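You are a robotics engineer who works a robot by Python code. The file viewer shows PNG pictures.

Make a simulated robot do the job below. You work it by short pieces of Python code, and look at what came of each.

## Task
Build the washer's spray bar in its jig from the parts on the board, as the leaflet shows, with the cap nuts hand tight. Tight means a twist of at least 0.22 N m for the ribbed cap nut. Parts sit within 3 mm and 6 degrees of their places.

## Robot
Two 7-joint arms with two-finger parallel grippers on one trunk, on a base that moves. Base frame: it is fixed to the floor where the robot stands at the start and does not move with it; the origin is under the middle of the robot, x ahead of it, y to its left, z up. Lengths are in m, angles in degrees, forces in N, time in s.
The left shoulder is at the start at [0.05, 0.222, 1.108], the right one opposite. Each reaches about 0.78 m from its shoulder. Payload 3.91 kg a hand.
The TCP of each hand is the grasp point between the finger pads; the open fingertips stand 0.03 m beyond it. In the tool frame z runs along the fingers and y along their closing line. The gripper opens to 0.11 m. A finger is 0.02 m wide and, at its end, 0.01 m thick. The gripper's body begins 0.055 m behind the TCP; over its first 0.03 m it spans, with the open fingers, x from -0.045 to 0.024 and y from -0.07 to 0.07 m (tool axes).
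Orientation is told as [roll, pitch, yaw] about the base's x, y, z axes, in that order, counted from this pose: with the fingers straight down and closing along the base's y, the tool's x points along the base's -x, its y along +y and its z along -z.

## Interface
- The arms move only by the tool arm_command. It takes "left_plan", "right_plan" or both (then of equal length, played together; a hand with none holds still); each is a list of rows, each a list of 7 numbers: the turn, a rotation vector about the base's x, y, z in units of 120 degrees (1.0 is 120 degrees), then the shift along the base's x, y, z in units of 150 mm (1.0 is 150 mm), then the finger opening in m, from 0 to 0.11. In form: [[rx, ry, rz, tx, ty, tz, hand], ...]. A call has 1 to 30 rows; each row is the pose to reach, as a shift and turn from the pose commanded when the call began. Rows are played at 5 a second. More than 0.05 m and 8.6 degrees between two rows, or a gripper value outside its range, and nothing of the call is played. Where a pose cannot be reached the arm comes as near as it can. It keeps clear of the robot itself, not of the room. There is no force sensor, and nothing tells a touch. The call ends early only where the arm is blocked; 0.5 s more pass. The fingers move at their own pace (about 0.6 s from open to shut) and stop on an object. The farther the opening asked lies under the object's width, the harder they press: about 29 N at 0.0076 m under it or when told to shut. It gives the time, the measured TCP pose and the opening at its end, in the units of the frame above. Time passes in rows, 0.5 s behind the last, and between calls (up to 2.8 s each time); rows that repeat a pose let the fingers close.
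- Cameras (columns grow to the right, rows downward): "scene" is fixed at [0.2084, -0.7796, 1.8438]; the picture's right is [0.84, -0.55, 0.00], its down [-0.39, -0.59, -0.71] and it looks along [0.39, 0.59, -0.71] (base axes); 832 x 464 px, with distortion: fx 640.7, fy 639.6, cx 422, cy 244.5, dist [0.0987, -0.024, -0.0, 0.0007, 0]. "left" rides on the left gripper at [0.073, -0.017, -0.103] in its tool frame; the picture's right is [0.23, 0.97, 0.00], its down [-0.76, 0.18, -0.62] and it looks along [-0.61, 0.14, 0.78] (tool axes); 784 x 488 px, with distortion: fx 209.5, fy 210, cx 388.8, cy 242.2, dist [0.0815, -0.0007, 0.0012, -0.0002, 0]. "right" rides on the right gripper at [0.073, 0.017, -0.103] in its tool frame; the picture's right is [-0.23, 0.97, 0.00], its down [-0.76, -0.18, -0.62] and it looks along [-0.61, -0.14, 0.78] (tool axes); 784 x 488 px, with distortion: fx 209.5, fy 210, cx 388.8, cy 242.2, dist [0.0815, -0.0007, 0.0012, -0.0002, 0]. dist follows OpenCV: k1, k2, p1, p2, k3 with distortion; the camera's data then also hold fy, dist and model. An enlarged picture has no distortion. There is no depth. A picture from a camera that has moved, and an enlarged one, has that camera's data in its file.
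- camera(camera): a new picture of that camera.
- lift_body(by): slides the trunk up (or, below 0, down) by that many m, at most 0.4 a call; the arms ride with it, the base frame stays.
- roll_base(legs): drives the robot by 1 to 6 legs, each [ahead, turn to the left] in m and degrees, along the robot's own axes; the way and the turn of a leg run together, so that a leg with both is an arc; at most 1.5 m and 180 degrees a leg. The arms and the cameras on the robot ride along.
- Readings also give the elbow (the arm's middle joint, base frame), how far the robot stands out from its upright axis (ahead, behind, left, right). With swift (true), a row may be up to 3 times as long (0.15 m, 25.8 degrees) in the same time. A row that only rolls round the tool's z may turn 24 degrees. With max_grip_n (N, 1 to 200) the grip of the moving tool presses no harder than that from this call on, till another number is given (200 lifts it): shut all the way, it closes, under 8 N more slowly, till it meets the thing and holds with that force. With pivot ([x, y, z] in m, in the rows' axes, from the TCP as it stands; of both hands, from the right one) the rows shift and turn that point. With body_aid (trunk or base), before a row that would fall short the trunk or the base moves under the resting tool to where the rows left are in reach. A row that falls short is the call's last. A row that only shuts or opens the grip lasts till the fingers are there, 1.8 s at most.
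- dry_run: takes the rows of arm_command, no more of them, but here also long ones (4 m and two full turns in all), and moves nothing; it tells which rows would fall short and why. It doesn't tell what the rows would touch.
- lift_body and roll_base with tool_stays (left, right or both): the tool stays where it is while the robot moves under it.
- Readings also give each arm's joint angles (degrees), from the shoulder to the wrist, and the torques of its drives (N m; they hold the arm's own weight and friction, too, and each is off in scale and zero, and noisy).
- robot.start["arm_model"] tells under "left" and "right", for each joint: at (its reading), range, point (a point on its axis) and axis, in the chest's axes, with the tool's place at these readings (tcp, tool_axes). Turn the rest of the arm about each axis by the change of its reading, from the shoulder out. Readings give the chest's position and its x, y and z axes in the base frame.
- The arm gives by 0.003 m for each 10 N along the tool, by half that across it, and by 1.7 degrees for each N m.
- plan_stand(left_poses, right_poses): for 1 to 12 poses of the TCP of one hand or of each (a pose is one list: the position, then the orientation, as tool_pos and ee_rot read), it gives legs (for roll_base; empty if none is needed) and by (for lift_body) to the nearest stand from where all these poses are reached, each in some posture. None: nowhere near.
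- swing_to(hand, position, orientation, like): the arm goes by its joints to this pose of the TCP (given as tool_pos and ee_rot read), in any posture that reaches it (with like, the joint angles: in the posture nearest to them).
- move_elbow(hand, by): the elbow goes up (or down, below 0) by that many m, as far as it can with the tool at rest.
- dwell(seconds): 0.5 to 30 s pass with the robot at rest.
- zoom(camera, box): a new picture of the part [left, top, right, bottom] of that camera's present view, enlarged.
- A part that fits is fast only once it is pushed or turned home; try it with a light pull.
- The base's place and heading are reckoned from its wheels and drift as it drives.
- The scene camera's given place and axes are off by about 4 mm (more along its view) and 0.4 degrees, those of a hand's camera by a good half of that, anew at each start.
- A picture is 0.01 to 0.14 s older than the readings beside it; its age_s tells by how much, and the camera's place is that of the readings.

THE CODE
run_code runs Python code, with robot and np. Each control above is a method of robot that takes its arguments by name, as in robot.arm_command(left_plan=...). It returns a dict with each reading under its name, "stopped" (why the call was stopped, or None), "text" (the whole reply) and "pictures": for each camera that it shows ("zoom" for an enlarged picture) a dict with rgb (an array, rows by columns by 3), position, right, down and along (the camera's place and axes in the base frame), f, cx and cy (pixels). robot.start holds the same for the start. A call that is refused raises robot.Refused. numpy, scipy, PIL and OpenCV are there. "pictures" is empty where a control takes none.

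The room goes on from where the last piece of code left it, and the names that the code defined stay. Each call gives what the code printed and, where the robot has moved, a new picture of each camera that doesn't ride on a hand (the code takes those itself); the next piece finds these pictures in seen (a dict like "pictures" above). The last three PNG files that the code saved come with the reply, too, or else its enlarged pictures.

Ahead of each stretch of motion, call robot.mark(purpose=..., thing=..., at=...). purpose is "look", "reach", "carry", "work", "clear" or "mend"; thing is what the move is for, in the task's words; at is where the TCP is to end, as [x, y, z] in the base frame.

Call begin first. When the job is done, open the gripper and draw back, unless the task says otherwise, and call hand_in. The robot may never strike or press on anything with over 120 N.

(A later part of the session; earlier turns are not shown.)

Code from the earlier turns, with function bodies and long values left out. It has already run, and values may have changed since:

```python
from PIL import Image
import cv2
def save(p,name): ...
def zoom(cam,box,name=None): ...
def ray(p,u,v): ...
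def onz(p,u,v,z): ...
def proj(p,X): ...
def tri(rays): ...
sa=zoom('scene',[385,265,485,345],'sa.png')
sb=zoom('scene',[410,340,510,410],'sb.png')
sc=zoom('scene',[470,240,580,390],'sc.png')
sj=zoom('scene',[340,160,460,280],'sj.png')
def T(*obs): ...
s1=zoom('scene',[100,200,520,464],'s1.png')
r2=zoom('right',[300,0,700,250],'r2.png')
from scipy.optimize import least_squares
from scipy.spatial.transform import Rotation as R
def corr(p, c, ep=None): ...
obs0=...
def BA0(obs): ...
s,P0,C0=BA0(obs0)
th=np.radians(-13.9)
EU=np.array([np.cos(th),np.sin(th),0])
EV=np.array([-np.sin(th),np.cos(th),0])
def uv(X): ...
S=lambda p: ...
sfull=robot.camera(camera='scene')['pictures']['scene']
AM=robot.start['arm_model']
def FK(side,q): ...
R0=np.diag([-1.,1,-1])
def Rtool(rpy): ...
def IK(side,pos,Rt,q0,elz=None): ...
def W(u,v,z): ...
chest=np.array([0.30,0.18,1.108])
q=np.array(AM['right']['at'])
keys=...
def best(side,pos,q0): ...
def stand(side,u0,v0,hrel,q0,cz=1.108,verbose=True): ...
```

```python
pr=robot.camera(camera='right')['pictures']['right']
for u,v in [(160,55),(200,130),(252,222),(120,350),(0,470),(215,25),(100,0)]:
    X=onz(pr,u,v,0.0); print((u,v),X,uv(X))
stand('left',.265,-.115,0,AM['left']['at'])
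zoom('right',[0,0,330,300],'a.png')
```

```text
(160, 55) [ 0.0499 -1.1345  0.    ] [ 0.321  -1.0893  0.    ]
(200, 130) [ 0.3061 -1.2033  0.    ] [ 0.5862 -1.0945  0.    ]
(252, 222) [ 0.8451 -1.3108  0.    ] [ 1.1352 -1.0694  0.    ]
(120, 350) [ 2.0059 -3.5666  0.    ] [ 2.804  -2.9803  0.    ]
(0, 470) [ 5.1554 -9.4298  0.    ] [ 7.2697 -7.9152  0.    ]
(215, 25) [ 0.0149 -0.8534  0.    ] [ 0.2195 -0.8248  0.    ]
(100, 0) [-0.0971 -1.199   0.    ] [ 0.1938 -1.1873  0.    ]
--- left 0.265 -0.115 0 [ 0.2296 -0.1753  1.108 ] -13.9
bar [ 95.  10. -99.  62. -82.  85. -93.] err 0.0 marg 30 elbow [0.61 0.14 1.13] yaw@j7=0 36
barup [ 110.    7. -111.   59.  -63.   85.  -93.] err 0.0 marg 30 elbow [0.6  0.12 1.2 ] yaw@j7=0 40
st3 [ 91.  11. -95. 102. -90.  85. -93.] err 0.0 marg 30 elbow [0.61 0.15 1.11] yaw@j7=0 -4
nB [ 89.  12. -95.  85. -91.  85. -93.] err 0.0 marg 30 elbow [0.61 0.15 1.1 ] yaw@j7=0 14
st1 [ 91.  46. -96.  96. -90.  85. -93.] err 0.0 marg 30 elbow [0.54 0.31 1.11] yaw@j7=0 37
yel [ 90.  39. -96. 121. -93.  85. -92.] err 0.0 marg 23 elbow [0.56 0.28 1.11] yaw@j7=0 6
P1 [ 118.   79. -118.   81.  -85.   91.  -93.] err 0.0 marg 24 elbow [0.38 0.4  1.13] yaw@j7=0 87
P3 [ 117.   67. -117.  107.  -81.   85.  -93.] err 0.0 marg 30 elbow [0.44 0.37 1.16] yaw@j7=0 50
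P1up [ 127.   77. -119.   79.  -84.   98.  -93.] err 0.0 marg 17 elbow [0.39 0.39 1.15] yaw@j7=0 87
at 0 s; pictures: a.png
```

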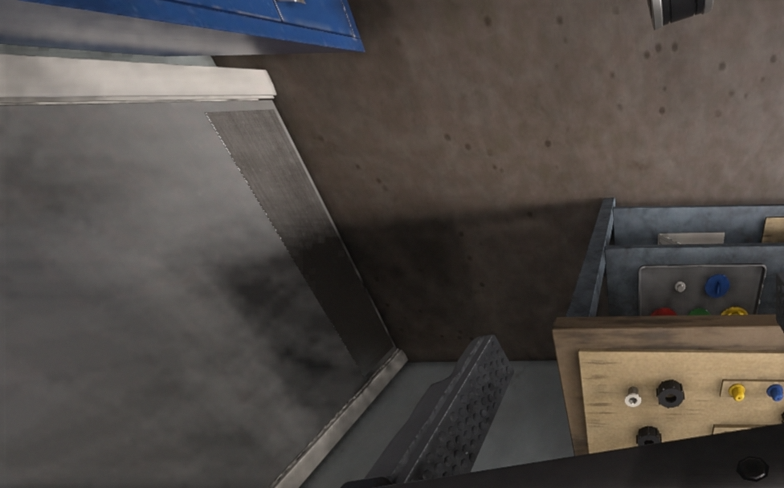

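```python
def sim(legs):
    x=y=h=0
    for s,a in legs:
        a=np.radians(a)
        if abs(a)<1e-9: x+=s*np.cos(h);y+=s*np.sin(h)
        else: x+=s/a*(np.sin(h+a)-np.sin(h)); y-=s/a*(np.cos(h+a)-np.cos(h))
        h+=a
    return np.array([x,y,np.degrees(h)])
mk=lambda v:[[0.05,v[0]],[v[1],0.0],[0.05,-13.9-v[0]]]
v=least_squares(lambda v:(sim(mk(v))-[.2296,-.1753,-13.9])[:2],[-40,.2]).x
legs=[[round(float(a),4),round(float(b),2)] for a,b in mk(v)];print(legs,sim(legs))
robot.mark(purpose='reach',thing='spray bar',at=[0.686,-0.177,1.13])
r=robot.roll_base(legs=legs);print(r['text'])
```

```text
[[0.05, -43.46], [0.1941, 0.0], [0.05, 29.56]] [  0.2296  -0.1753 -13.9   ]
t: 9.2
left_tool_pos: [0.6762, -0.2233, 1.1294]
left_ee_rot: [0.0, 0.0, -18.5]
left_grip_width: 0.1099
left_joint angles: [106.6, 25.2, -72.7, 84.1, -76.3, 115.1, -115.7]
left_joint torques: [17.05, 0.53, 4.56, -1.64, 0.16, 0.03, 0.01]
left_elbow: [0.6228, 0.0322, 1.1926]
right_tool_pos: [0.4679, -0.5035, 1.1427]
right_ee_rot: [0.0, 0.0, -18.7]
right_grip_width: 0.11
right_joint angles: [-16.5, 134.7, 44.8, 111.5, 136.9, -90.7, 46.3]
right_joint torques: [7.24, 4.5, 3.13, -2.81, -0.01, 0.11, -0.12]
right_elbow: [0.2061, -0.6243, 1.3134]
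trunk travel left (down, up): [-0.35, 0.132]
robot x, y, heading: [0.2201, -0.1841, -18.6]
stands out: [0.489, 0.293, 0.401, 0.498]
chest position: [0.2214, -0.1818, 1.1091]
chest axes: [[0.9479, -0.3186, 0.0], [0.3186, 0.9479, 0.0], [0.0, 0.0, 1.0]]
stopped in leg 3: the robot was blocked (the scanner: something stands in the base's way); the commanded pose is now the measured one
at 9 s; pictures: scene
```

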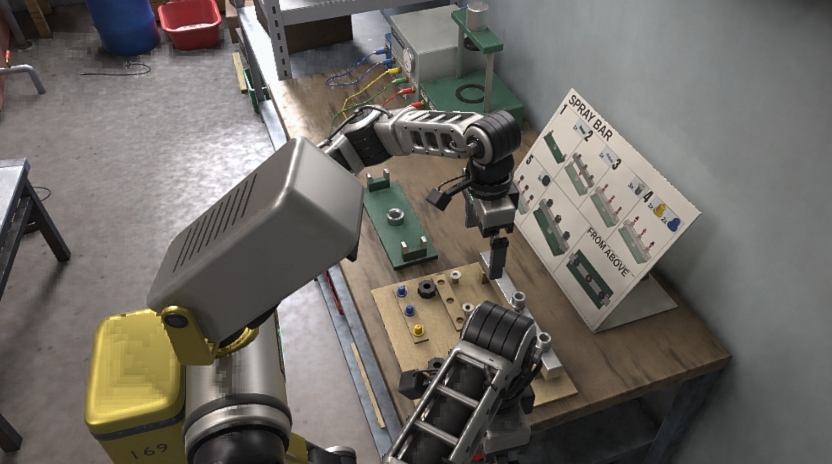

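```python
last=r
pl=robot.camera(camera='left')['pictures']['left'];save(pl,'left.png')
pr=robot.camera(camera='right')['pictures']['right'];save(pr,'right.png')
print({k:v for k,v in pl.items() if k!='rgb'})
```

```text
{'position': array([ 0.6028, -0.2161,  1.2325]), 'right': array([ 0.0952,  0.9955, -0.0002]), 'down': array([ 0.7773, -0.0742,  0.6248]), 'along': array([ 0.6219, -0.0596, -0.7808]), 'f': 209.5, 'cx': 388.8, 'cy': 242.2, 'fy': 210.0, 'dist': array([ 0.0815, -0.0007,  0.0012, -0.0002,  0.    ]), 'model': 'radial', 'age_s': 0.031}
at 9 s; pictures: left.png, right.png
```

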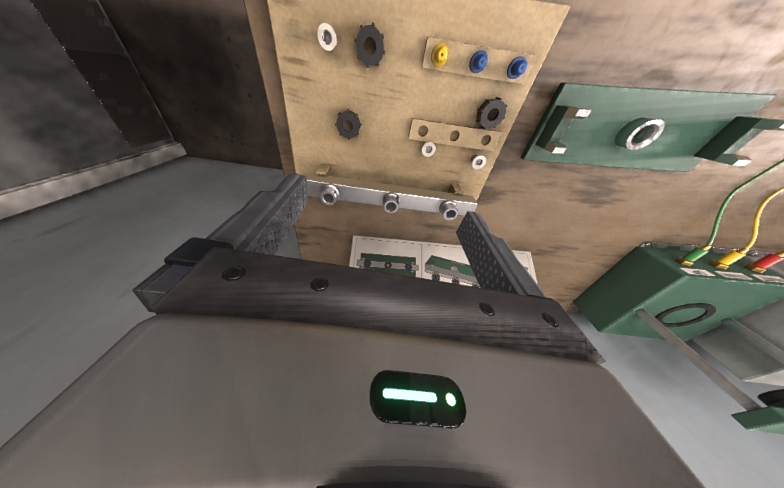

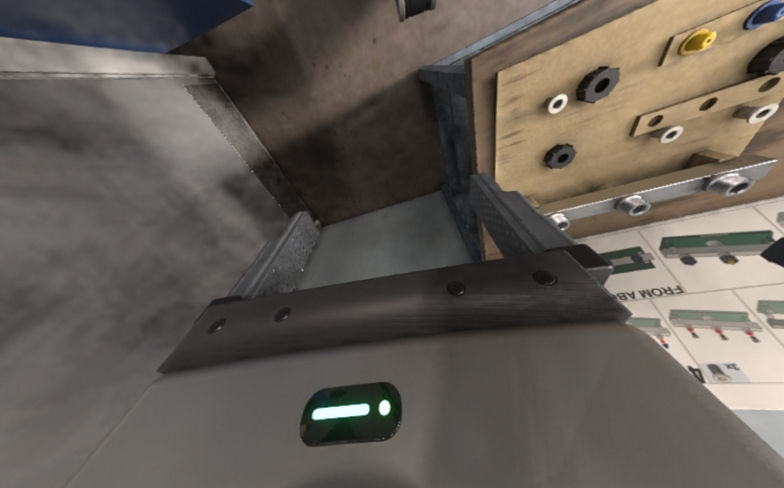

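```python
import os
from scipy import ndimage as ndi
SZ={'scene':(832,464),'left':(784,488),'right':(784,488)}
CUR={}
def snap(*cams):
    for c in cams: CUR[c]=robot.camera(camera=c)['pictures'][c]
CC={'scene':C0['s'].copy(),'left':C0['l'].copy(),'right':C0['r'].copy()}
def cc(p): 
    q=corr(p,CC[p['cam']]); q['rgb']=p['rgb']; return q
def zat(cam,X,half=0.03,name=None):
    p=corr(CUR[cam],CC[cam]); X=np.array(X,float)
    pts=proj(p,X+half*np.array([[a,b,c] for a in(-1,1) for b in(-1,1) for c in (-.3,.3)]))
    w,h=SZ[cam]; lo=pts.min(0);hi=pts.max(0);c=(lo+hi)/2
    s=max((hi-lo)[0]/w,(hi-lo)[1]/h,1/6.2)
    box=[max(0,c[0]-s*w/2),max(0,c[1]-s*h/2),min(w,c[0]+s*w/2),min(h,c[1]+s*h/2)]
    z=robot.zoom(camera=cam,box=[int(round(b)) for b in box])['pictures']['zoom']; z['cam']=cam
    if name: save(z,name)
    return z
def rect(p,X,half=0.03,ppm=5000):
    # seen from above: right = -v, up = +u
    n=int(2*half*ppm); g=(np.arange(n)-(n-1)/2)/ppm
    A,B=np.meshgrid(g,g); P=np.array(X)+(-A[...,None])*EV+(-B[...,None])*EU
    uvp=proj(cc(p),P.reshape(-1,3)).reshape(n,n,2).astype(np.float32)
    return cv2.remap(p['rgb'],uvp[...,0],uvp[...,1],cv2.INTER_CUBIC)
def mosaic(ims,labels,name,cols=4):
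    h,w=ims[0].shape[:2];rows=(len(ims)+cols-1)//cols;M=np.zeros((rows*h,cols*w,3),np.uint8)
    for i,(im,l) in enumerate(zip(ims,labels)):
        im=np.ascontiguousarray(im.copy());cv2.putText(im,l,(4,16),0,0.55,(255,60,60),1,cv2.LINE_AA)
        M[i//cols*h:(i//cols+1)*h,i%cols*w:(i%cols+1)*w]=im
    Image.fromarray(M).save(name)
snap('left','right','scene')
feat=['p1','p2','p3','sock','st1','st2','st3','nA','nB','nC','yel','bl1','bl2']
L1={n:zat('left',P0[n]) for n in feat}
def cross(im):
    im=im.copy();h=im.shape[0]//2;im[h,::4]=(0,255,0);im[::4,h]=(0,255,0);return im
mosaic([cross(rect(L1[n],P0[n])) for n in feat],feat,'m.png',5)
```

```text
at 9 s; pictures: m.png
```

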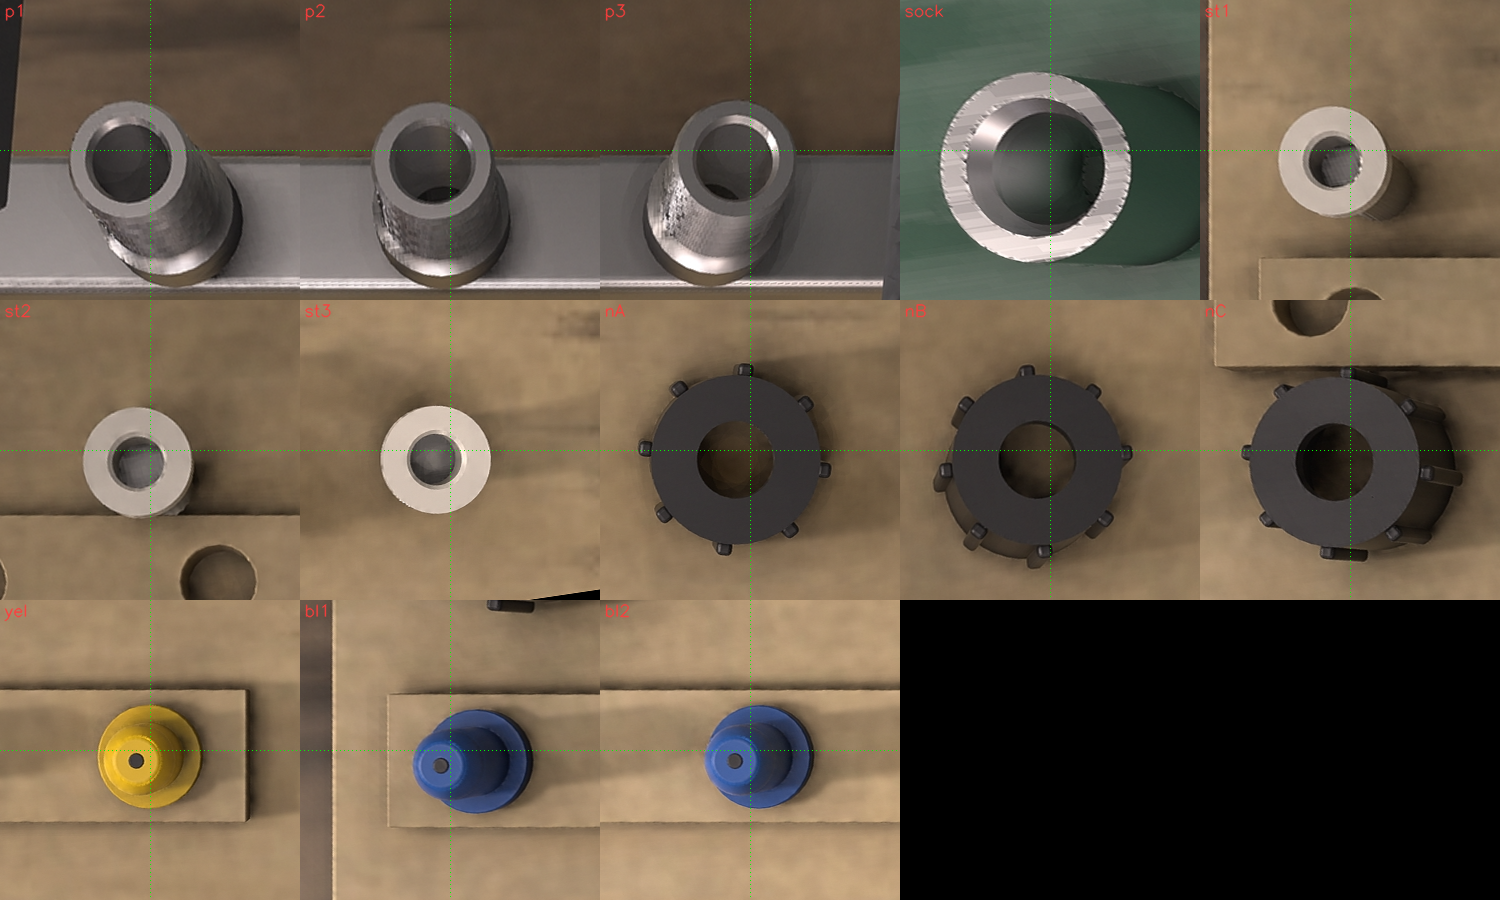

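```python
RAD={'p':[11.6,9.25],'so':[19,13.75],'st':[10.85,6.0],'n':[17,7.65],'ye':[1.5],'bl':[1.5],'P':[11.6,9.25]}
def radii(n): return RAD.get(n[:2],RAD.get(n[:1]))
def fitc(im,rs,ppm=5,search=8,init=None,scales=(0.97,1,1.03)):
    g=ndi.gaussian_filter(np.sqrt(im.astype(float)),(1,1,0)); gx=np.gradient(g,axis=1);gy=np.gradient(g,axis=0)
    n=im.shape[0];c0=(n-1)/2; a=np.linspace(0,2*np.pi,72,endpoint=False);ca,sn=np.cos(a),np.sin(a)
    def score(cx,cy,s):
        cx=np.atleast_1d(cx)[:,None];cy=np.atleast_1d(cy)[:,None];t=0
        for r in rs:
            x=cx+r*s*ppm*ca;y=cy+r*s*ppm*sn;v=0
            for k in range(3):
                v=v+(ndi.map_coordinates(gx[...,k],[y,x],order=1)*ca+ndi.map_coordinates(gy[...,k],[y,x],order=1)*sn)**2
            t=t+(v**0.25).mean(1)
        return t
    i0=(c0,c0) if init is None else init
    d=np.arange(-search*ppm,search*ppm+1,1.5);X,Y=np.meshgrid(d+i0[0],d+i0[1]);b=(-1,)
    for s in scales:
        sc_=score(X.ravel(),Y.ravel(),s);i=sc_.argmax()
        if sc_[i]>b[0]: b=(sc_[i],X.ravel()[i],Y.ravel()[i],s)
    from scipy.optimize import minimize
    o=minimize(lambda x:-score(x[0],x[1],x[2]/50)[0],[b[1],b[2],b[3]*50],method='Nelder-Mead',options=dict(xatol=.02,initial_simplex=np.array([b[1],b[2],b[3]*50])+np.r_[np.zeros((1,3)),np.eye(3)]))
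    return o.x[0],o.x[1],o.x[2]/50
def meas(p,X,rs,half=0.03,search=8,init=None):
    im=rect(p,X,half);cx,cy,s=fitc(im,rs,search=search,init=init);c0=(im.shape[0]-1)/2
    Y=np.array(X)-(cx-c0)/5000*EV-(cy-c0)/5000*EU
    im=im.copy()
    for r in rs:
        for a in np.linspace(0,2*np.pi,40,endpoint=False):
            x,y=int(round(cx+r*s*5*np.cos(a))),int(round(cy+r*s*5*np.sin(a)))
            if 0<=x<im.shape[1] and 0<=y<im.shape[0]: im[y,x]=(255,0,0)
    cv2.circle(im,(int(round(cx)),int(round(cy))),1,(0,255,0),-1)
    return Y,proj(cc(p),Y)[0],s,im
OBS=[]  # (name, picture, pixel, epoch)
def light(p): return {k:v for k,v in p.items() if k!='rgb'}
def measure(cam,names,P,pics=None,ep=1,fn='m.png',add=True,cols=5,search=8):
    ims=[];out={}
    for n in names:
        p=pics[n] if pics else zat(cam,P[n])
        Y,px,s,im=meas(p,P[n],radii(n),search=search); ims.append(im); out[n]=(n,light(p),px,ep)
        print(n,'uv',uv(Y),'d mm',np.round(uv(Y-P[n])[:2]*1000,1),'scale %.3f'%s)
    mosaic(ims,names,fn,min(cols,len(names)))
    if add: OBS.extend(out.values())
    return out
oL=measure('left',feat,P0,L1,fn='m1.png')
oR=measure('right',['p1','p2','st1','st2','st3','nA','nB','yel'],P0,fn='m2.png')
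sa['cam']=sb['cam']=sc['cam']=sj['cam']='scene'
oS=measure('scene',feat,P0,dict(p1=sc,p2=sc,p3=sc,sock=sj,st1=sa,st2=sa,st3=sb,nA=sb,nB=sb,nC=sa,yel=sa,bl1=sa,bl2=sa),ep=0,fn='m3.png',search=3)
```

```text
p1 uv [0.8033 0.0655 0.93  ] d mm [-1.5  4.4] scale 0.972
p2 uv [ 0.8032 -0.0352  0.93  ] d mm [-2.   3.1] scale 0.973
p3 uv [ 0.8029 -0.1351  0.93  ] d mm [-1.9  2.9] scale 0.974
sock uv [0.6713 0.3174 0.8728] d mm [-3.5  2.9] scale 1.004
st1 uv [0.7331 0.1031 0.8715] d mm [-2.1  3.5] scale 0.997
st2 uv [0.7244 0.0149 0.8715] d mm [-2.3  2.5] scale 1.000
st3 uv [ 0.6243 -0.139   0.8727] d mm [-1.9  2.7] scale 1.001
nA uv [ 0.6232 -0.0884  0.8691] d mm [-2.   2.9] scale 0.997
nB uv [ 0.7111 -0.1151  0.8683] d mm [-2.   2.5] scale 1.004
nC uv [0.6682 0.0955 0.868 ] d mm [-2.5  3.1] scale 1.002
yel uv [0.6177 0.0011 0.8737] d mm [-2.2  2.7] scale 1.029
bl1 uv [0.6176 0.1061 0.8711] d mm [-3.1  1.7] scale 1.069
bl2 uv [0.6178 0.053  0.8736] d mm [-2.2  2.9] scale 1.047
p1 uv [0.8002 0.0634 0.93  ] d mm [-4.7  2.3] scale 0.959
p2 uv [ 0.8005 -0.0367  0.93  ] d mm [-4.7  1.6] scale 0.971
st1 uv [0.7304 0.1018 0.8715] d mm [-4.8  2.2] scale 0.995
st2 uv [0.7219 0.0138 0.8715] d mm [-4.7  1.4] scale 0.995
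st3 uv [ 0.622  -0.1414  0.8727] d mm [-4.3  0.3] scale 0.995
nA uv [ 0.6206 -0.091   0.8691] d mm [-4.6  0.3] scale 1.000
nB uv [ 0.7087 -0.1169  0.8683] d mm [-4.3  0.7] scale 1.000
yel uv [ 0.6149 -0.0015  0.8737] d mm [-5.   0.2] scale 1.035
p1 uv [0.8053 0.0624 0.93  ] d mm [0.4 1.3] scale 0.967
p2 uv [ 0.8051 -0.0376  0.93  ] d mm [-0.1  0.7] scale 0.970
p3 uv [ 0.805  -0.1375  0.93  ] d mm [0.3 0.4] scale 0.973
sock uv [0.6743 0.3141 0.8728] d mm [-0.5 -0.4] scale 1.003
st1 uv [0.7355 0.1003 0.8715] d mm [0.3 0.7] scale 0.994
st2 uv [0.7267 0.0126 0.8715] d mm [0.  0.2] scale 0.993
st3 uv [ 0.6263 -0.1414  0.8727] d mm [0.1 0.3] scale 0.994
nA uv [ 0.6251 -0.0912  0.8691] d mm [-0.1  0.1] scale 1.000
nB uv [ 0.7131 -0.1174  0.8683] d mm [0.  0.2] scale 1.000
nC uv [0.6707 0.0929 0.868 ] d mm [0.1 0.5] scale 1.000
yel uv [ 0.6199 -0.0017  0.8737] d mm [-0. -0.] scale 1.029
bl1 uv [0.6207 0.1042 0.8711] d mm [-0.  -0.2] scale 1.069
bl2 uv [0.62   0.0503 0.8736] d mm [0.1 0.3] scale 1.083
at 9 s; pictures: m1.png, m2.png, m3.png
```

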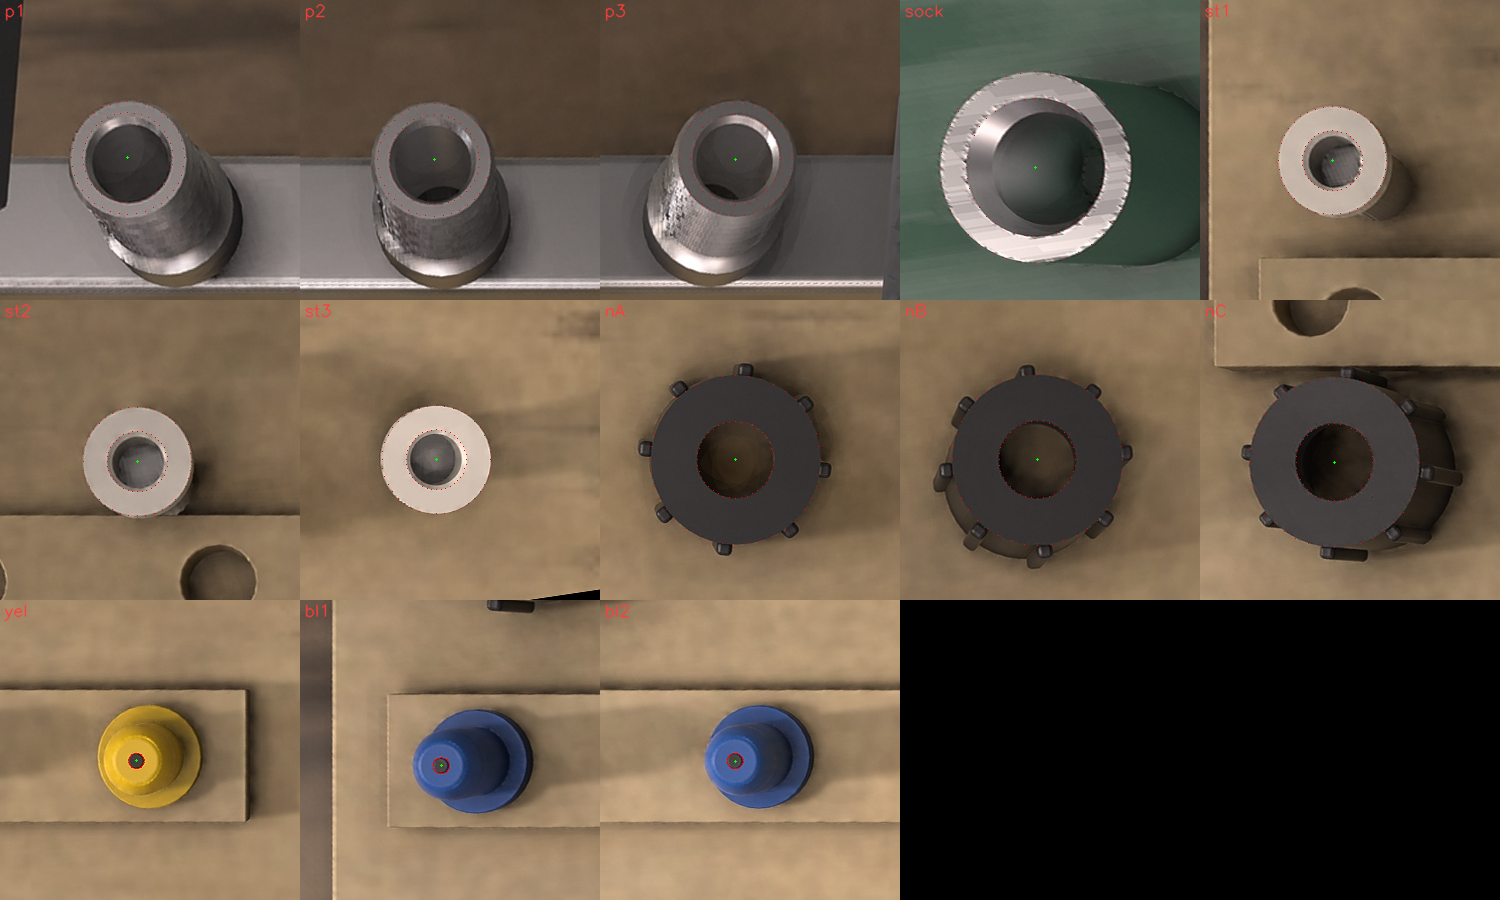

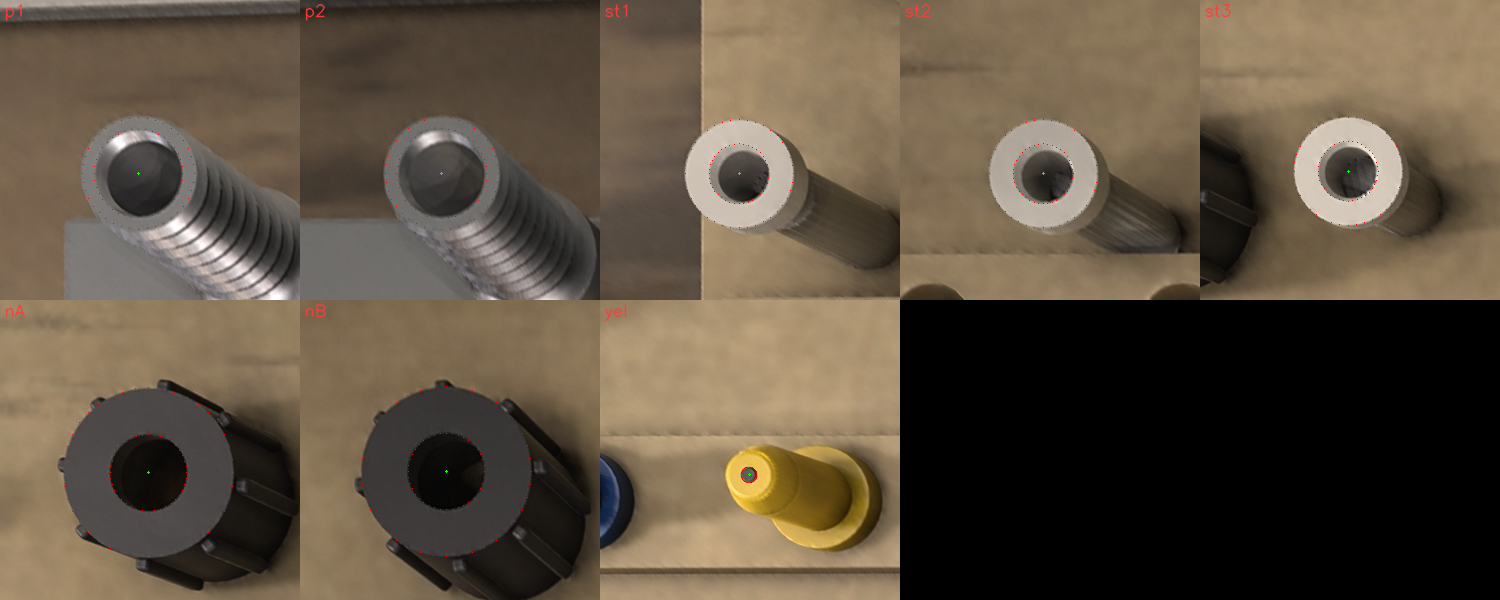

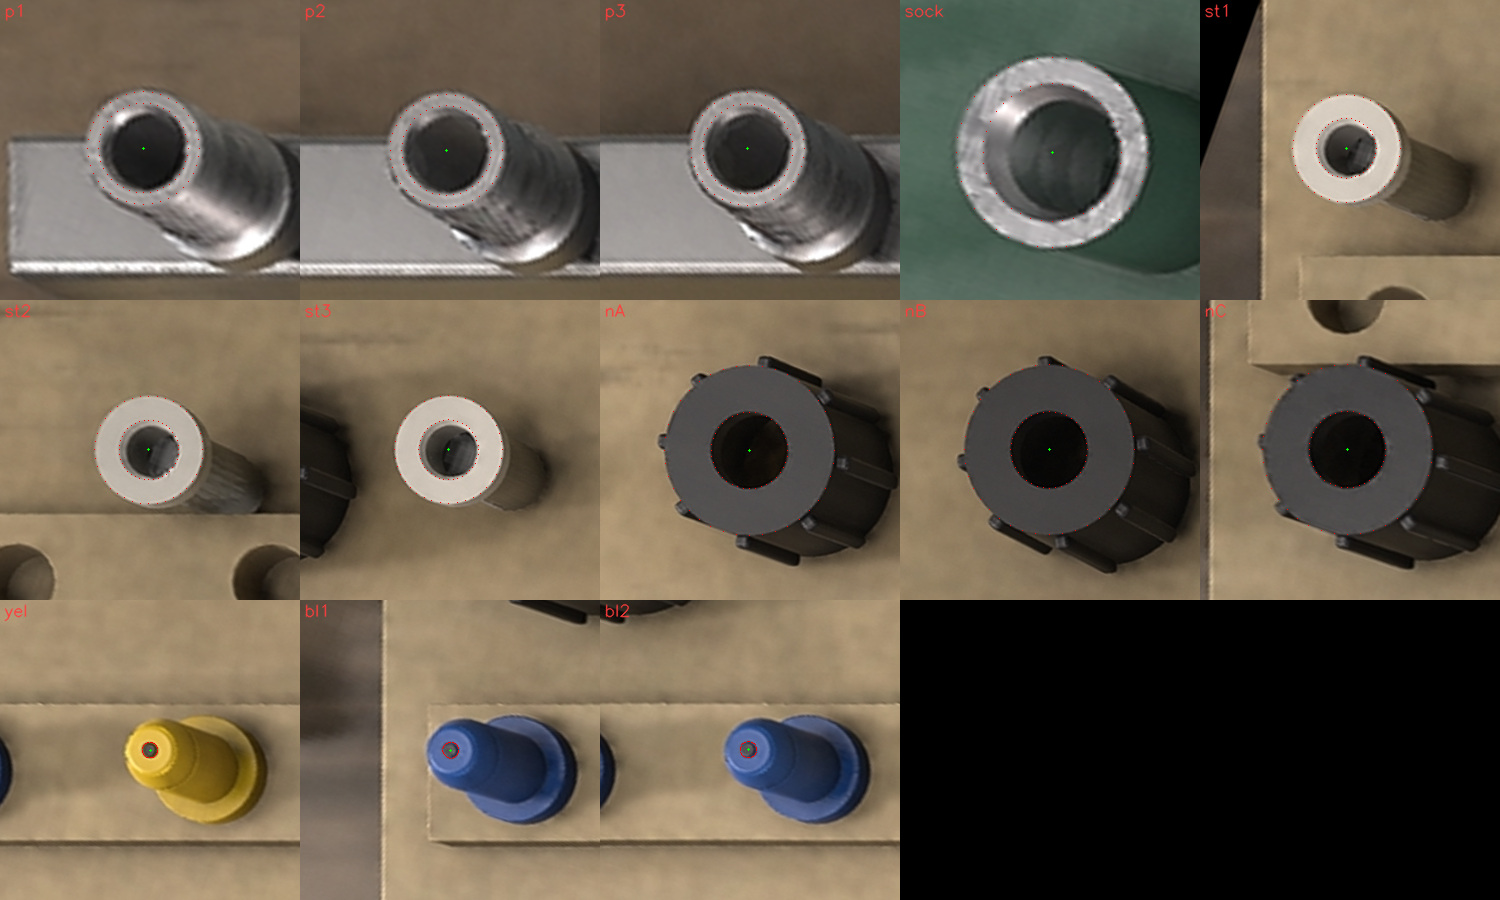

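```python
RAD['p']=RAD['P']=[11.5,9.0]
for n,o in obs0:
    for k,p,u,v in o:
        if k=='s' and n in ('yel','bl2','bl1','st3','nA','nB','p3','sock','st1'): continue
        q=light(p);q['cam']={'s':'scene','l':'left','r':'right'}[k]
        OBS.append((n,q,np.array([u,v]),0))
P=dict(P0)
def planar(p,e):
    Rz=R.from_rotvec([0,0,e[2]]).as_matrix();q=dict(p);c=np.array([.65,-.1,0])
    q['position']=Rz@(p['position']-c)+c+[e[0],e[1],0]
    for k in('right','down','along'): q[k]=Rz@p[k]
    return q
def pkey(p): return (p['cam'],)+tuple(np.round(p['position'],4))+tuple(np.round(p['along'],3))
def BA(verbose=True,spos=.0004,srot=.06):
    global P,CC,E0,DP
    cnt={}
    for o in OBS: cnt.setdefault(o[0],set()).add(pkey(o[1]))
    names=[n for n in cnt if len(cnt[n])>1]; ob=[o for o in OBS if o[0] in names]
    keys=sorted({pkey(o[1]) for o in ob if o[1]['cam']!='scene'})
    cams=['scene','left','right'];ni=21+6*len(keys)
    sig=np.r_[[.004,.004,.008],[np.radians(.4)]*3,([.0023]*3+[np.radians(.23)]*3)*2,.01,.01,.02,([spos]*3+[np.radians(srot)]*3)*len(keys)]
    grp={}
    for o in ob: grp.setdefault((pkey(o[1]),o[3]),[]).append(o)
    G=[]
    for (k,ep),l in grp.items():
        p=l[0][1]
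        xy=[]
        for n,q,px,_ in l:
            o_,d=ray(q,*px); A=np.stack([q['right'],q['down'],q['along']],1); xy.append(np.linalg.solve(A,d))
        xy=np.array(xy);xy/=np.linalg.norm(xy,axis=1)[:,None]
        w=np.array([min(q['f'],1300 if q['cam']!='scene' else 3000)/(0.6 if ep or q['cam']=='scene' else 1.0) for _,q,_,_ in l])
        G.append((p,ep,cams.index(p['cam']),keys.index(k) if k in keys else None,np.array([names.index(o[0]) for o in l]),xy,w,l))
    def res(x):
        X=x[ni:].reshape(-1,3);out=[]
        for p,ep,ci,ki,idx,xy,w,l in G:
            c=x[6*ci:6*ci+6].copy()
            if ki is not None: c=c+x[21+6*ki:27+6*ki]
            q=corr(p,c)
            if ep==0: q=planar(q,x[18:21])
            D=(X[idx]-q['position'])@np.stack([q['right'],q['down'],q['along']],1);dist=np.linalg.norm(D,axis=1)
            out.append((D/dist[:,None]-xy,w,dist))
        return out
    f=lambda x:np.concatenate([x[:ni]/sig]+[(e*w[:,None]).ravel() for e,w,d in res(x)])
    x0=np.r_[np.zeros(ni),np.array([P[n] for n in names]).ravel()]
    s=least_squares(f,x0,x_scale=0.001,loss='soft_l1',f_scale=2.0)
    x=s.x;cov=np.linalg.inv(s.jac.T@s.jac);sd=np.sqrt(np.diag(cov))
    for i,n in enumerate(names): P[n]=x[ni+3*i:ni+3*i+3]
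    E0=x[18:21];CC={c:x[6*i:6*i+6] for i,c in enumerate(cams)};DP={k:x[21+6*i:27+6*i] for i,k in enumerate(keys)}
    if verbose:
        for i,c in enumerate(cams): print(c,np.round(CC[c][:3]*1000,2),np.round(np.degrees(CC[c][3:]),3),'sd',np.round(sd[6*i:6*i+3]*1000,2),np.round(np.degrees(sd[6*i+3:6*i+6]),2))
        print('E0',E0)
        for (e,w,d),g in zip(res(x),G):
            m=np.linalg.norm(e,axis=1)*d*1000;k=g[3]
            print(g[0]['cam'],g[1],'n',len(m),'rms %.2f max %.2f %s'%(np.sqrt((m**2).mean()),m.max(),g[7][m.argmax()][0]), '' if k is None else (np.round(x[21+6*k:24+6*k]*1000,1),np.round(np.degrees(x[24+6*k:27+6*k]),2)))
        for i,n in enumerate(names):
            if verbose is True or n in verbose: print(n,'uv',uv(P[n]),'sd',np.round(sd[ni+3*i:ni+3*i+3]*1000,1))
E0=np.zeros(3);DP={}
def cc(p):
    c=CC[p['cam']]+DP.get(pkey(p),0)
    q=corr(p,c)
    if p['cam']=='scene' or p.get('ep0'): q=planar(q,E0)
    if 'rgb' in p: q['rgb']=p['rgb']
    return q
BA()
def snap(*cams):
    for c in cams: CUR[c]=robot.camera(camera=c)['pictures'][c]; CUR[c]['cam']=c
snap('left','right','scene')
def zat(cam,X,half=0.03,name=None):
    p=cc(CUR[cam]); X=np.array(X,float)
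    pts=proj(p,X+half*np.array([[a,b,c] for a in(-1,1) for b in(-1,1) for c in (-.3,.3)]))
    w,h=SZ[cam]; lo=pts.min(0);hi=pts.max(0);c=(lo+hi)/2
    s=max((hi-lo)[0]/w,(hi-lo)[1]/h,1/6.2)
    box=[max(0,c[0]-s*w/2),max(0,c[1]-s*h/2),min(w,c[0]+s*w/2),min(h,c[1]+s*h/2)]
    z=robot.zoom(camera=cam,box=[int(round(b)) for b in box])['pictures']['zoom']; z['cam']=cam
    if name: save(z,name)
    return z
lb=zoom('left',[300,135,490,245],'lb.png');lb['cam']='left'
rb=zoom('right',[520,110,784,260],'rb.png');rb['cam']='right'
lj=zoom('left',[515,40,784,200],'lj.png');lj['cam']='left'
```

```text
scene [-0.83  2.89 -1.48] [-0.319 -0.358  0.22 ] sd [3.14 2.86 5.79] [0.15 0.16 0.17]
left [ 0.48 -0.3  -0.87] [-0.006  0.188  0.133] sd [1.97 1.79 1.79] [0.16 0.14 0.14]
right [0.56 1.19 0.85] [-0.101 -0.155 -0.081] sd [1.81 1.73 1.71] [0.14 0.16 0.15]
E0 [-0.0024  0.0025  0.0007]
left 1 n 13 rms 0.04 max 0.08 bl1 (array([-0.1, -0.1, -0.1]), array([ 0.02, -0.01,  0.01]))
right 1 n 8 rms 0.08 max 0.17 st1 (array([0.1, 0.1, 0. ]), array([-0.02,  0.01,  0.01]))
scene 0 n 17 rms 0.20 max 0.60 bc_fl 
left 0 n 14 rms 0.66 max 1.43 bc_fl (array([0.1, 0.1, 0.1]), array([-0.02,  0.03,  0.  ]))
right 0 n 10 rms 0.41 max 0.65 leg (array([-0.1, -0.1,  0. ]), array([ 0.01, -0.02, -0.01]))
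p1 uv [0.8026 0.0653 0.9296] sd [2.9 2.5 2.9]
p2 uv [ 0.8022 -0.0356  0.9301] sd [2.6 2.1 2.8]
p3 uv [ 0.8021 -0.1355  0.9299] sd [2.5 1.9 2.8]
sock uv [0.6701 0.3162 0.874 ] sd [2.9 3.9 3.4]
st1 uv [0.7321 0.1026 0.8719] sd [2.7 2.7 3.2]
st2 uv [0.7233 0.0143 0.8723] sd [2.5 2.3 3.1]
st3 uv [ 0.6235 -0.1396  0.8723] sd [2.  1.9 3. ]
nA uv [ 0.6223 -0.089   0.8684] sd [2.1 2.  3. ]
nB uv [ 0.7102 -0.1155  0.8681] sd [2.3 1.9 3. ]
nC uv [0.6672 0.0949 0.8684] sd [2.4 2.7 3.3]
yel uv [0.6168 0.0006 0.8734] sd [2.1 2.3 3. ]
bl1 uv [0.6167 0.105  0.8729] sd [2.3 2.8 3.2]
bl2 uv [0.6168 0.0525 0.8735] sd [2.2 2.5 3.1]
jc1 uv [0.6241 0.1811 0.8531] sd [2.5 3.2 3.4]
jc2 uv [0.6177 0.4502 0.8516] sd [3.2 5.  4.2]
bc_fr uv [ 0.5624 -0.2096  0.8484] sd [2.  1.9 3.2]
bc_fl uv [0.562  0.1399 0.8482] sd [2.4 3.1 3.5]
tc uv [ 0.5359 -0.2414  0.8398] sd [2.5 2.7 4.3]
knob uv [0.6307 0.0401 0.4808] sd [4.  3.1 8.9]
leg uv [ 0.5604 -0.2101 -0.0186] sd [ 4.8  5.6 21.2]
at 9 s; pictures: lb.png, rb.png, lj.png
```

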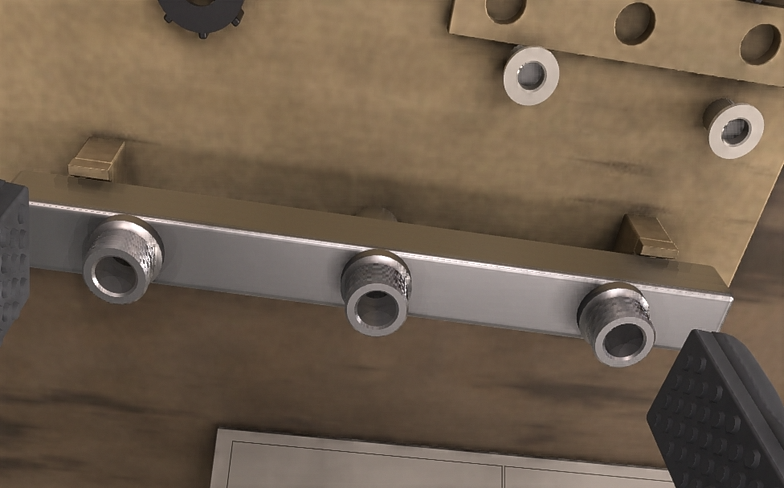

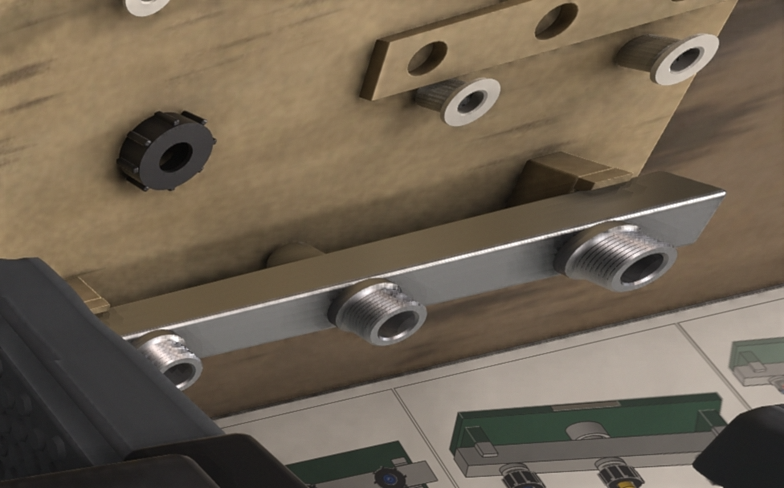

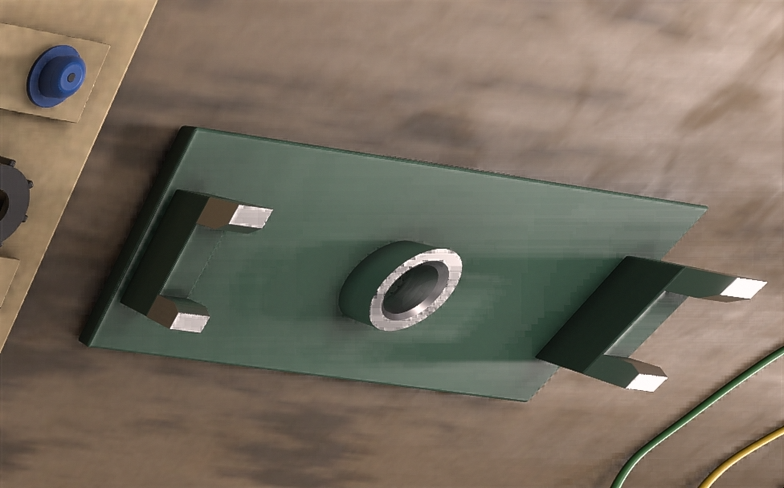

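```python
def T(*obs):
    X,r=tri([ray(cc(p),u,v) for p,u,v in obs]); return X,np.round(np.array(r)*1000,1)
for n,a,b in [('fRf',(251,216),(430,324)),('fRb',(189,322),(506,304)),('fLf',(744,288),(296,58)),('fLb',(646,382),(364,41))]:
    X,r_=T((lj,*a),(sj,*b));P[n]=X;print(n,uv(X),r_)
fR=(P['fRf']+P['fRb'])/2;fL=(P['fLf']+P['fLb'])/2
print('fork mid',uv((fR+fL)/2),'len',np.linalg.norm(fR-fL),'yaw',np.degrees(np.arctan2(-(fL-fR)[0],(fL-fR)[1])))
print('bar yaw',np.degrees(np.arctan2(-(P['p1']-P['p3'])[0],(P['p1']-P['p3'])[1])))
def rectp(p,X,ex,ey,hx,hy,ppm=5000,grid=0.01):
    gx=(np.arange(int(2*hx*ppm)+1)/ppm-hx);gy=(np.arange(int(2*hy*ppm)+1)/ppm-hy)
    A,B=np.meshgrid(gx,gy);Q=np.array(X)+A[...,None]*np.array(ex)-B[...,None]*np.array(ey)
    uvp=proj(cc(p),Q.reshape(-1,3)).reshape(A.shape+(2,)).astype(np.float32)
    im=cv2.remap(p['rgb'],uvp[...,0],uvp[...,1],cv2.INTER_CUBIC)
    im=(255*(im/255.)**0.7).astype(np.uint8)
    if grid:
        for k in range(-40,41):
            i=int(round((k*grid+hx)*ppm));j=int(round((k*grid+hy)*ppm));col=(0,255,0) if k==0 else (0,200,255)
            if 0<=i<im.shape[1]: im[::6,i]=col
            if 0<=j<im.shape[0]: im[j,::6]=col
    return im
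EZ=np.array([0,0,1.])
sf=zat('scene',fR-[0,0,.015],0.04)
X=fR-0.006*EV;X[2]=0.88
a=rectp(sf,X,EU,EZ,.04,.04);b=rectp(lj,X,EU,EZ,.04,.04)
X=P['p2']-0.0125*EU;X[2]=0.89
sb2=zat('scene',X,0.06)
c=rectp(lb,X,-EV,EZ,.15,.05,4000);d=rectp(rb,X,-EV,EZ,.15,.05,4000);e=rectp(sc,X,-EV,EZ,.15,.05,4000)
Image.fromarray(np.hstack([a,b])).save('a.png');Image.fromarray(np.vstack([c,d,e])).save('b.png')
```

```text
fRf [0.651  0.193  0.9003] [0.2 0.2]
fRb [0.6957 0.1959 0.8979] [0. 0.]
fLf [0.6442 0.4331 0.903 ] [0.1 0.1]
fLb [0.6884 0.438  0.9004] [0. 0.]
fork mid [0.6698 0.315  0.9004] len 0.24121749610320917 yaw -12.222836493895239
bar yaw -14.052901507096214
at 9 s; pictures: a.png, b.png
```

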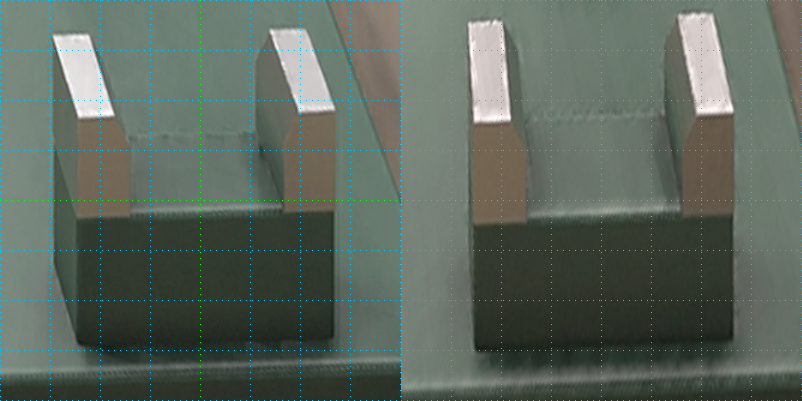

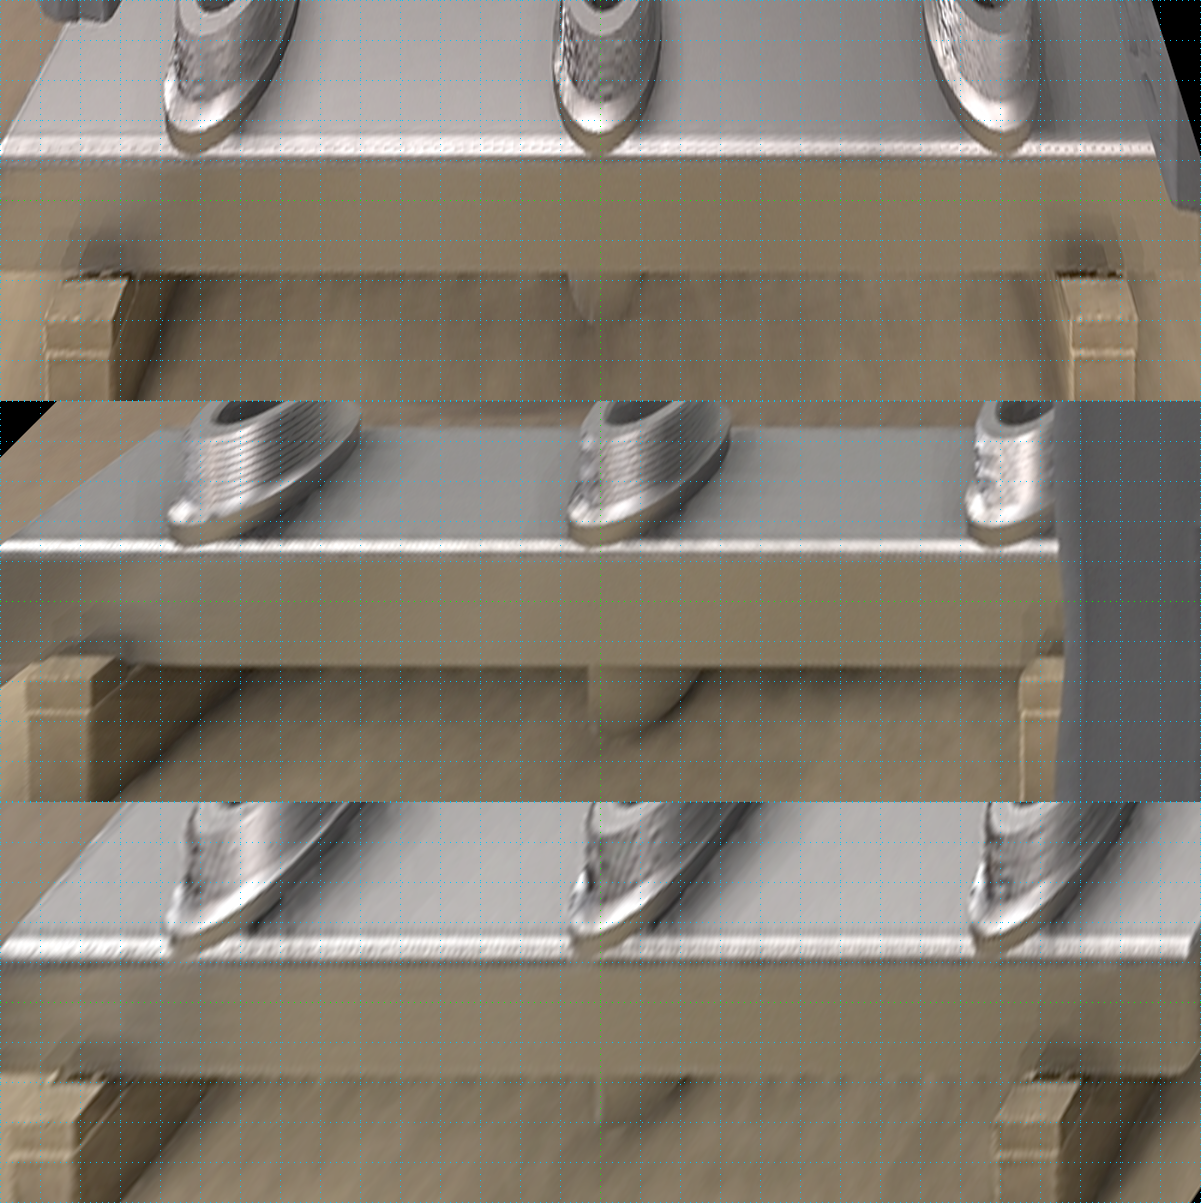

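```python
CMD={'pos':np.array(last['left_tool_pos'],float),'rot':R.from_euler('xyz',last['left_ee_rot'],degrees=True),'yaw':last['left_ee_rot'][2],'g':0.11}
LOG=[]
def plan(wps,blend=0.04,wmax=8.2):
    # wps: (pos, yaw, grip, step per row); yaw is unwrapped, fingers straight down
    pts=[np.r_[CMD['pos'],CMD['yaw'],CMD['g'],wps[0][3]]]+[np.r_[w[0],w[1],w[2],w[3]] for w in wps]
    D=[];n=len(pts);cur=pts[0].copy()
    for i in range(1,n):
        a,b=pts[i-1],pts[i];cur[5]=b[5]
        if i<n-1:
            c=pts[i+1];la=max(np.linalg.norm(b[:3]-a[:3]),1e-9);lc=max(np.linalg.norm(c[:3]-b[:3]),1e-9)
            s=b+(a-b)*min(blend/la,.5);e=b+(c-b)*min(blend/lc,.5);s[5]=b[5];e[5]=c[5]
            D+=[cur+(s-cur)*t for t in np.linspace(0,1,60)]
            D+=[(1-t)**2*s+2*t*(1-t)*b+t*t*e for t in np.linspace(0,1,60)];cur=e.copy()
        else: D+=[cur+(b-cur)*t for t in np.linspace(0,1,60)]
    D=np.array(D);d=np.diff(D,axis=0)
    cost=np.maximum(np.linalg.norm(d[:,:3],axis=1)/D[1:,5],np.abs(d[:,3])/wmax)+1e-9
    s=np.r_[0,np.cumsum(cost)];L=s[-1]
    ta=min(1.5,max(L,.5));N=int(np.ceil(L+ta));t=np.arange(1,N+1);ta=min(ta,N/2);v=L/(N-ta)
    u=np.where(t<ta,v*t*t/(2*ta),np.where(t>N-ta,L-v*(N-t)**2/(2*ta),v*(t-ta/2)))
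    return np.stack([np.interp(u,s,D[:,k]) for k in range(5)],1)
def torows(Q):
    rows=[]
    for q in Q:
        rv=(R.from_euler('z',CMD['yaw'],degrees=True)*CMD['rot'].inv())
        rv=(R.from_euler('z',q[3]-CMD['yaw'],degrees=True)*rv).as_rotvec()
        rows.append([float(x) for x in np.r_[np.degrees(rv)/120,(q[:3]-CMD['pos'])/0.15,np.clip(q[4],0,.11)]])
    return rows
def show(r):
    p=np.array(r['left_tool_pos'])
    print('t',r['t'],'uv',uv(p),'err mm',np.round(uv(p-CMD['pos'])*1000,1),'rot',r['left_ee_rot'],'grip',r['left_grip_width'],'\n  q',r['left_joint angles'],'tq',r['left_joint torques'],'chest z',r['chest position'][2],'STOP:' if r['stopped'] else '',r['stopped'] or '')
def play(Q,**kw):
    global last
    for i in range(0,len(Q),30):
        q=Q[i:i+30];r=robot.arm_command(left_plan=torows(q),**kw);last=r;LOG.append({k:v for k,v in r.items() if k!='pictures'})
        e=q[-1];CMD.update(pos=e[:3].copy(),yaw=e[3],g=e[4],rot=R.from_euler('z',e[3],degrees=True))
        if r['stopped']:
            print(r['text']);y=r['left_ee_rot'][2];y+=360*np.round((e[3]-y)/360)
            CMD.update(pos=np.array(r['left_tool_pos'],float),yaw=y,rot=R.from_euler('xyz',r['left_ee_rot'],degrees=True));show(r);raise RuntimeError('stopped')
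    show(r);return r
def go(*wps,blend=0.04,**kw): return play(plan(wps,blend),**kw)
def dry(*wps,blend=0.04):
    Q=plan(wps,blend);print(len(Q),'rows',robot.dry_run(left_plan=torows(Q[:30]))['text'])
def grip(g,**kw): return play(np.array([np.r_[CMD['pos'],CMD['yaw'],g]]),**kw)
def at(X,z): return np.array([X[0],X[1],z])
def mark(p,t,X): robot.mark(purpose=p,thing=t,at=[round(float(x),4) for x in X])
barC=(P['p1']+P['p2']+P['p3'])/3
w=[(at(barC,1.03),70,0.065,.045),(at(barC,.985),75.95,0.06,.03)]
dry(*w)
```

```text
14 rows every row is in reach
at 9 s; pictures: scene
```

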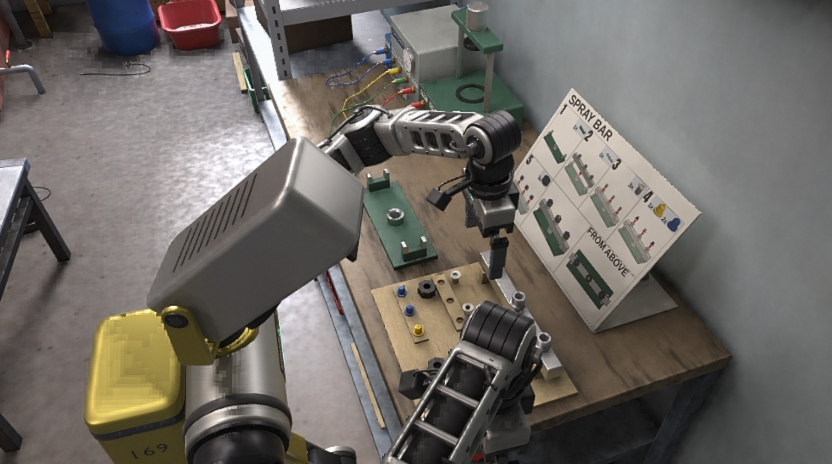

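```python
f0=zoom('left',[255,150,525,270]);f0['cam']='left';r0=last
mark('reach','spray bar',at(barC,.915))
go(*w)
snap('left');save(CUR['left'],'left.png')
```

```text
t 12.7 uv [ 0.8018 -0.0343  0.9866] err mm [-0.5  1.   1.6] rot [0.0, -0.1, 75.7] grip 0.0599 
  q [104.8, 24.3, -101.4, 71.6, -75.5, 89.5, -39.8] tq [20.25, -0.09, 4.49, -2.35, 0.12, -0.02, 0.07] chest z 1.1062
at 13 s; pictures: scene, left.png
```

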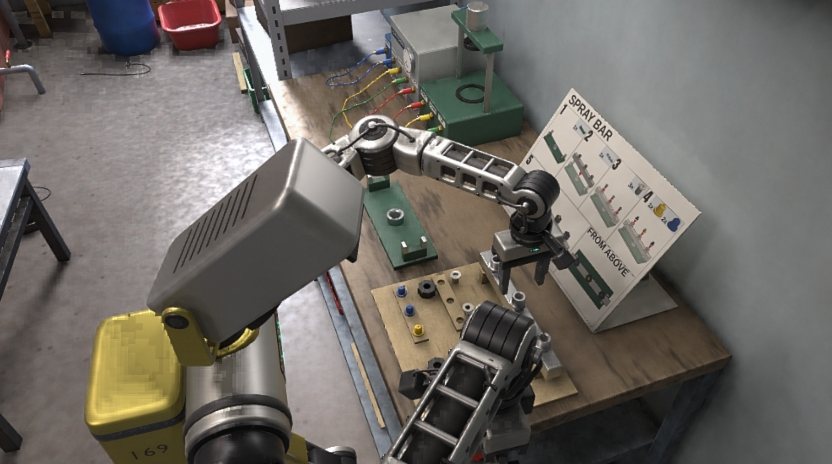

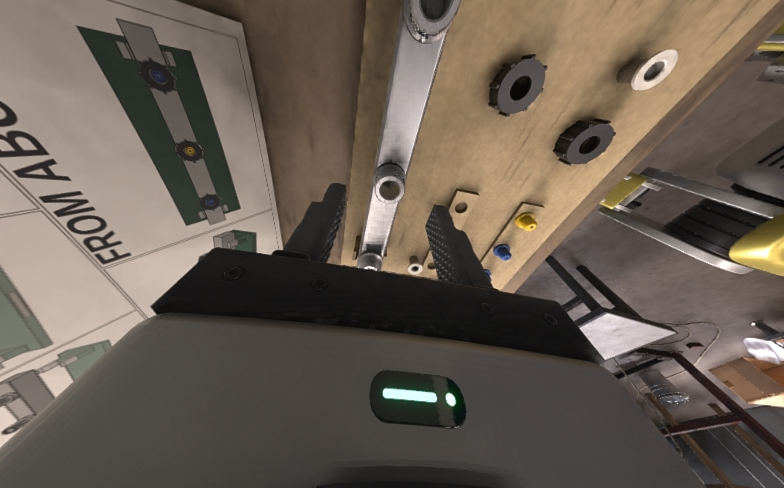

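```python
o=measure('left',['p2','nA','nB','st3','st1','yel','bl2'],P,fn='m1.png',cols=4,search=6)
f1=zoom('left',[300,150,490,270],'f1.png');f1['cam']='left';r1_=last
print(CUR['left']['position'],last['left_tool_pos'])
```

```text
p2 uv [ 0.8026 -0.0386  0.9301] d mm [ 0.5 -3. ] scale 0.984
nA uv [ 0.6232 -0.0918  0.8684] d mm [ 0.9 -2.8] scale 1.000
nB uv [ 0.7107 -0.1183  0.8681] d mm [ 0.5 -2.8] scale 1.000
st3 uv [ 0.6242 -0.1424  0.8723] d mm [ 0.8 -2.8] scale 0.992
st1 uv [0.7324 0.0993 0.8719] d mm [ 0.3 -3.3] scale 0.995
yel uv [ 0.618  -0.0025  0.8734] d mm [ 1.3 -3. ] scale 1.057
bl2 uv [0.6181 0.0494 0.8735] d mm [ 1.4 -3.1] scale 1.092
[ 0.7707 -0.3025  1.0877] [0.7701, -0.2259, 0.9866]
at 13 s; pictures: m1.png, f1.png
```

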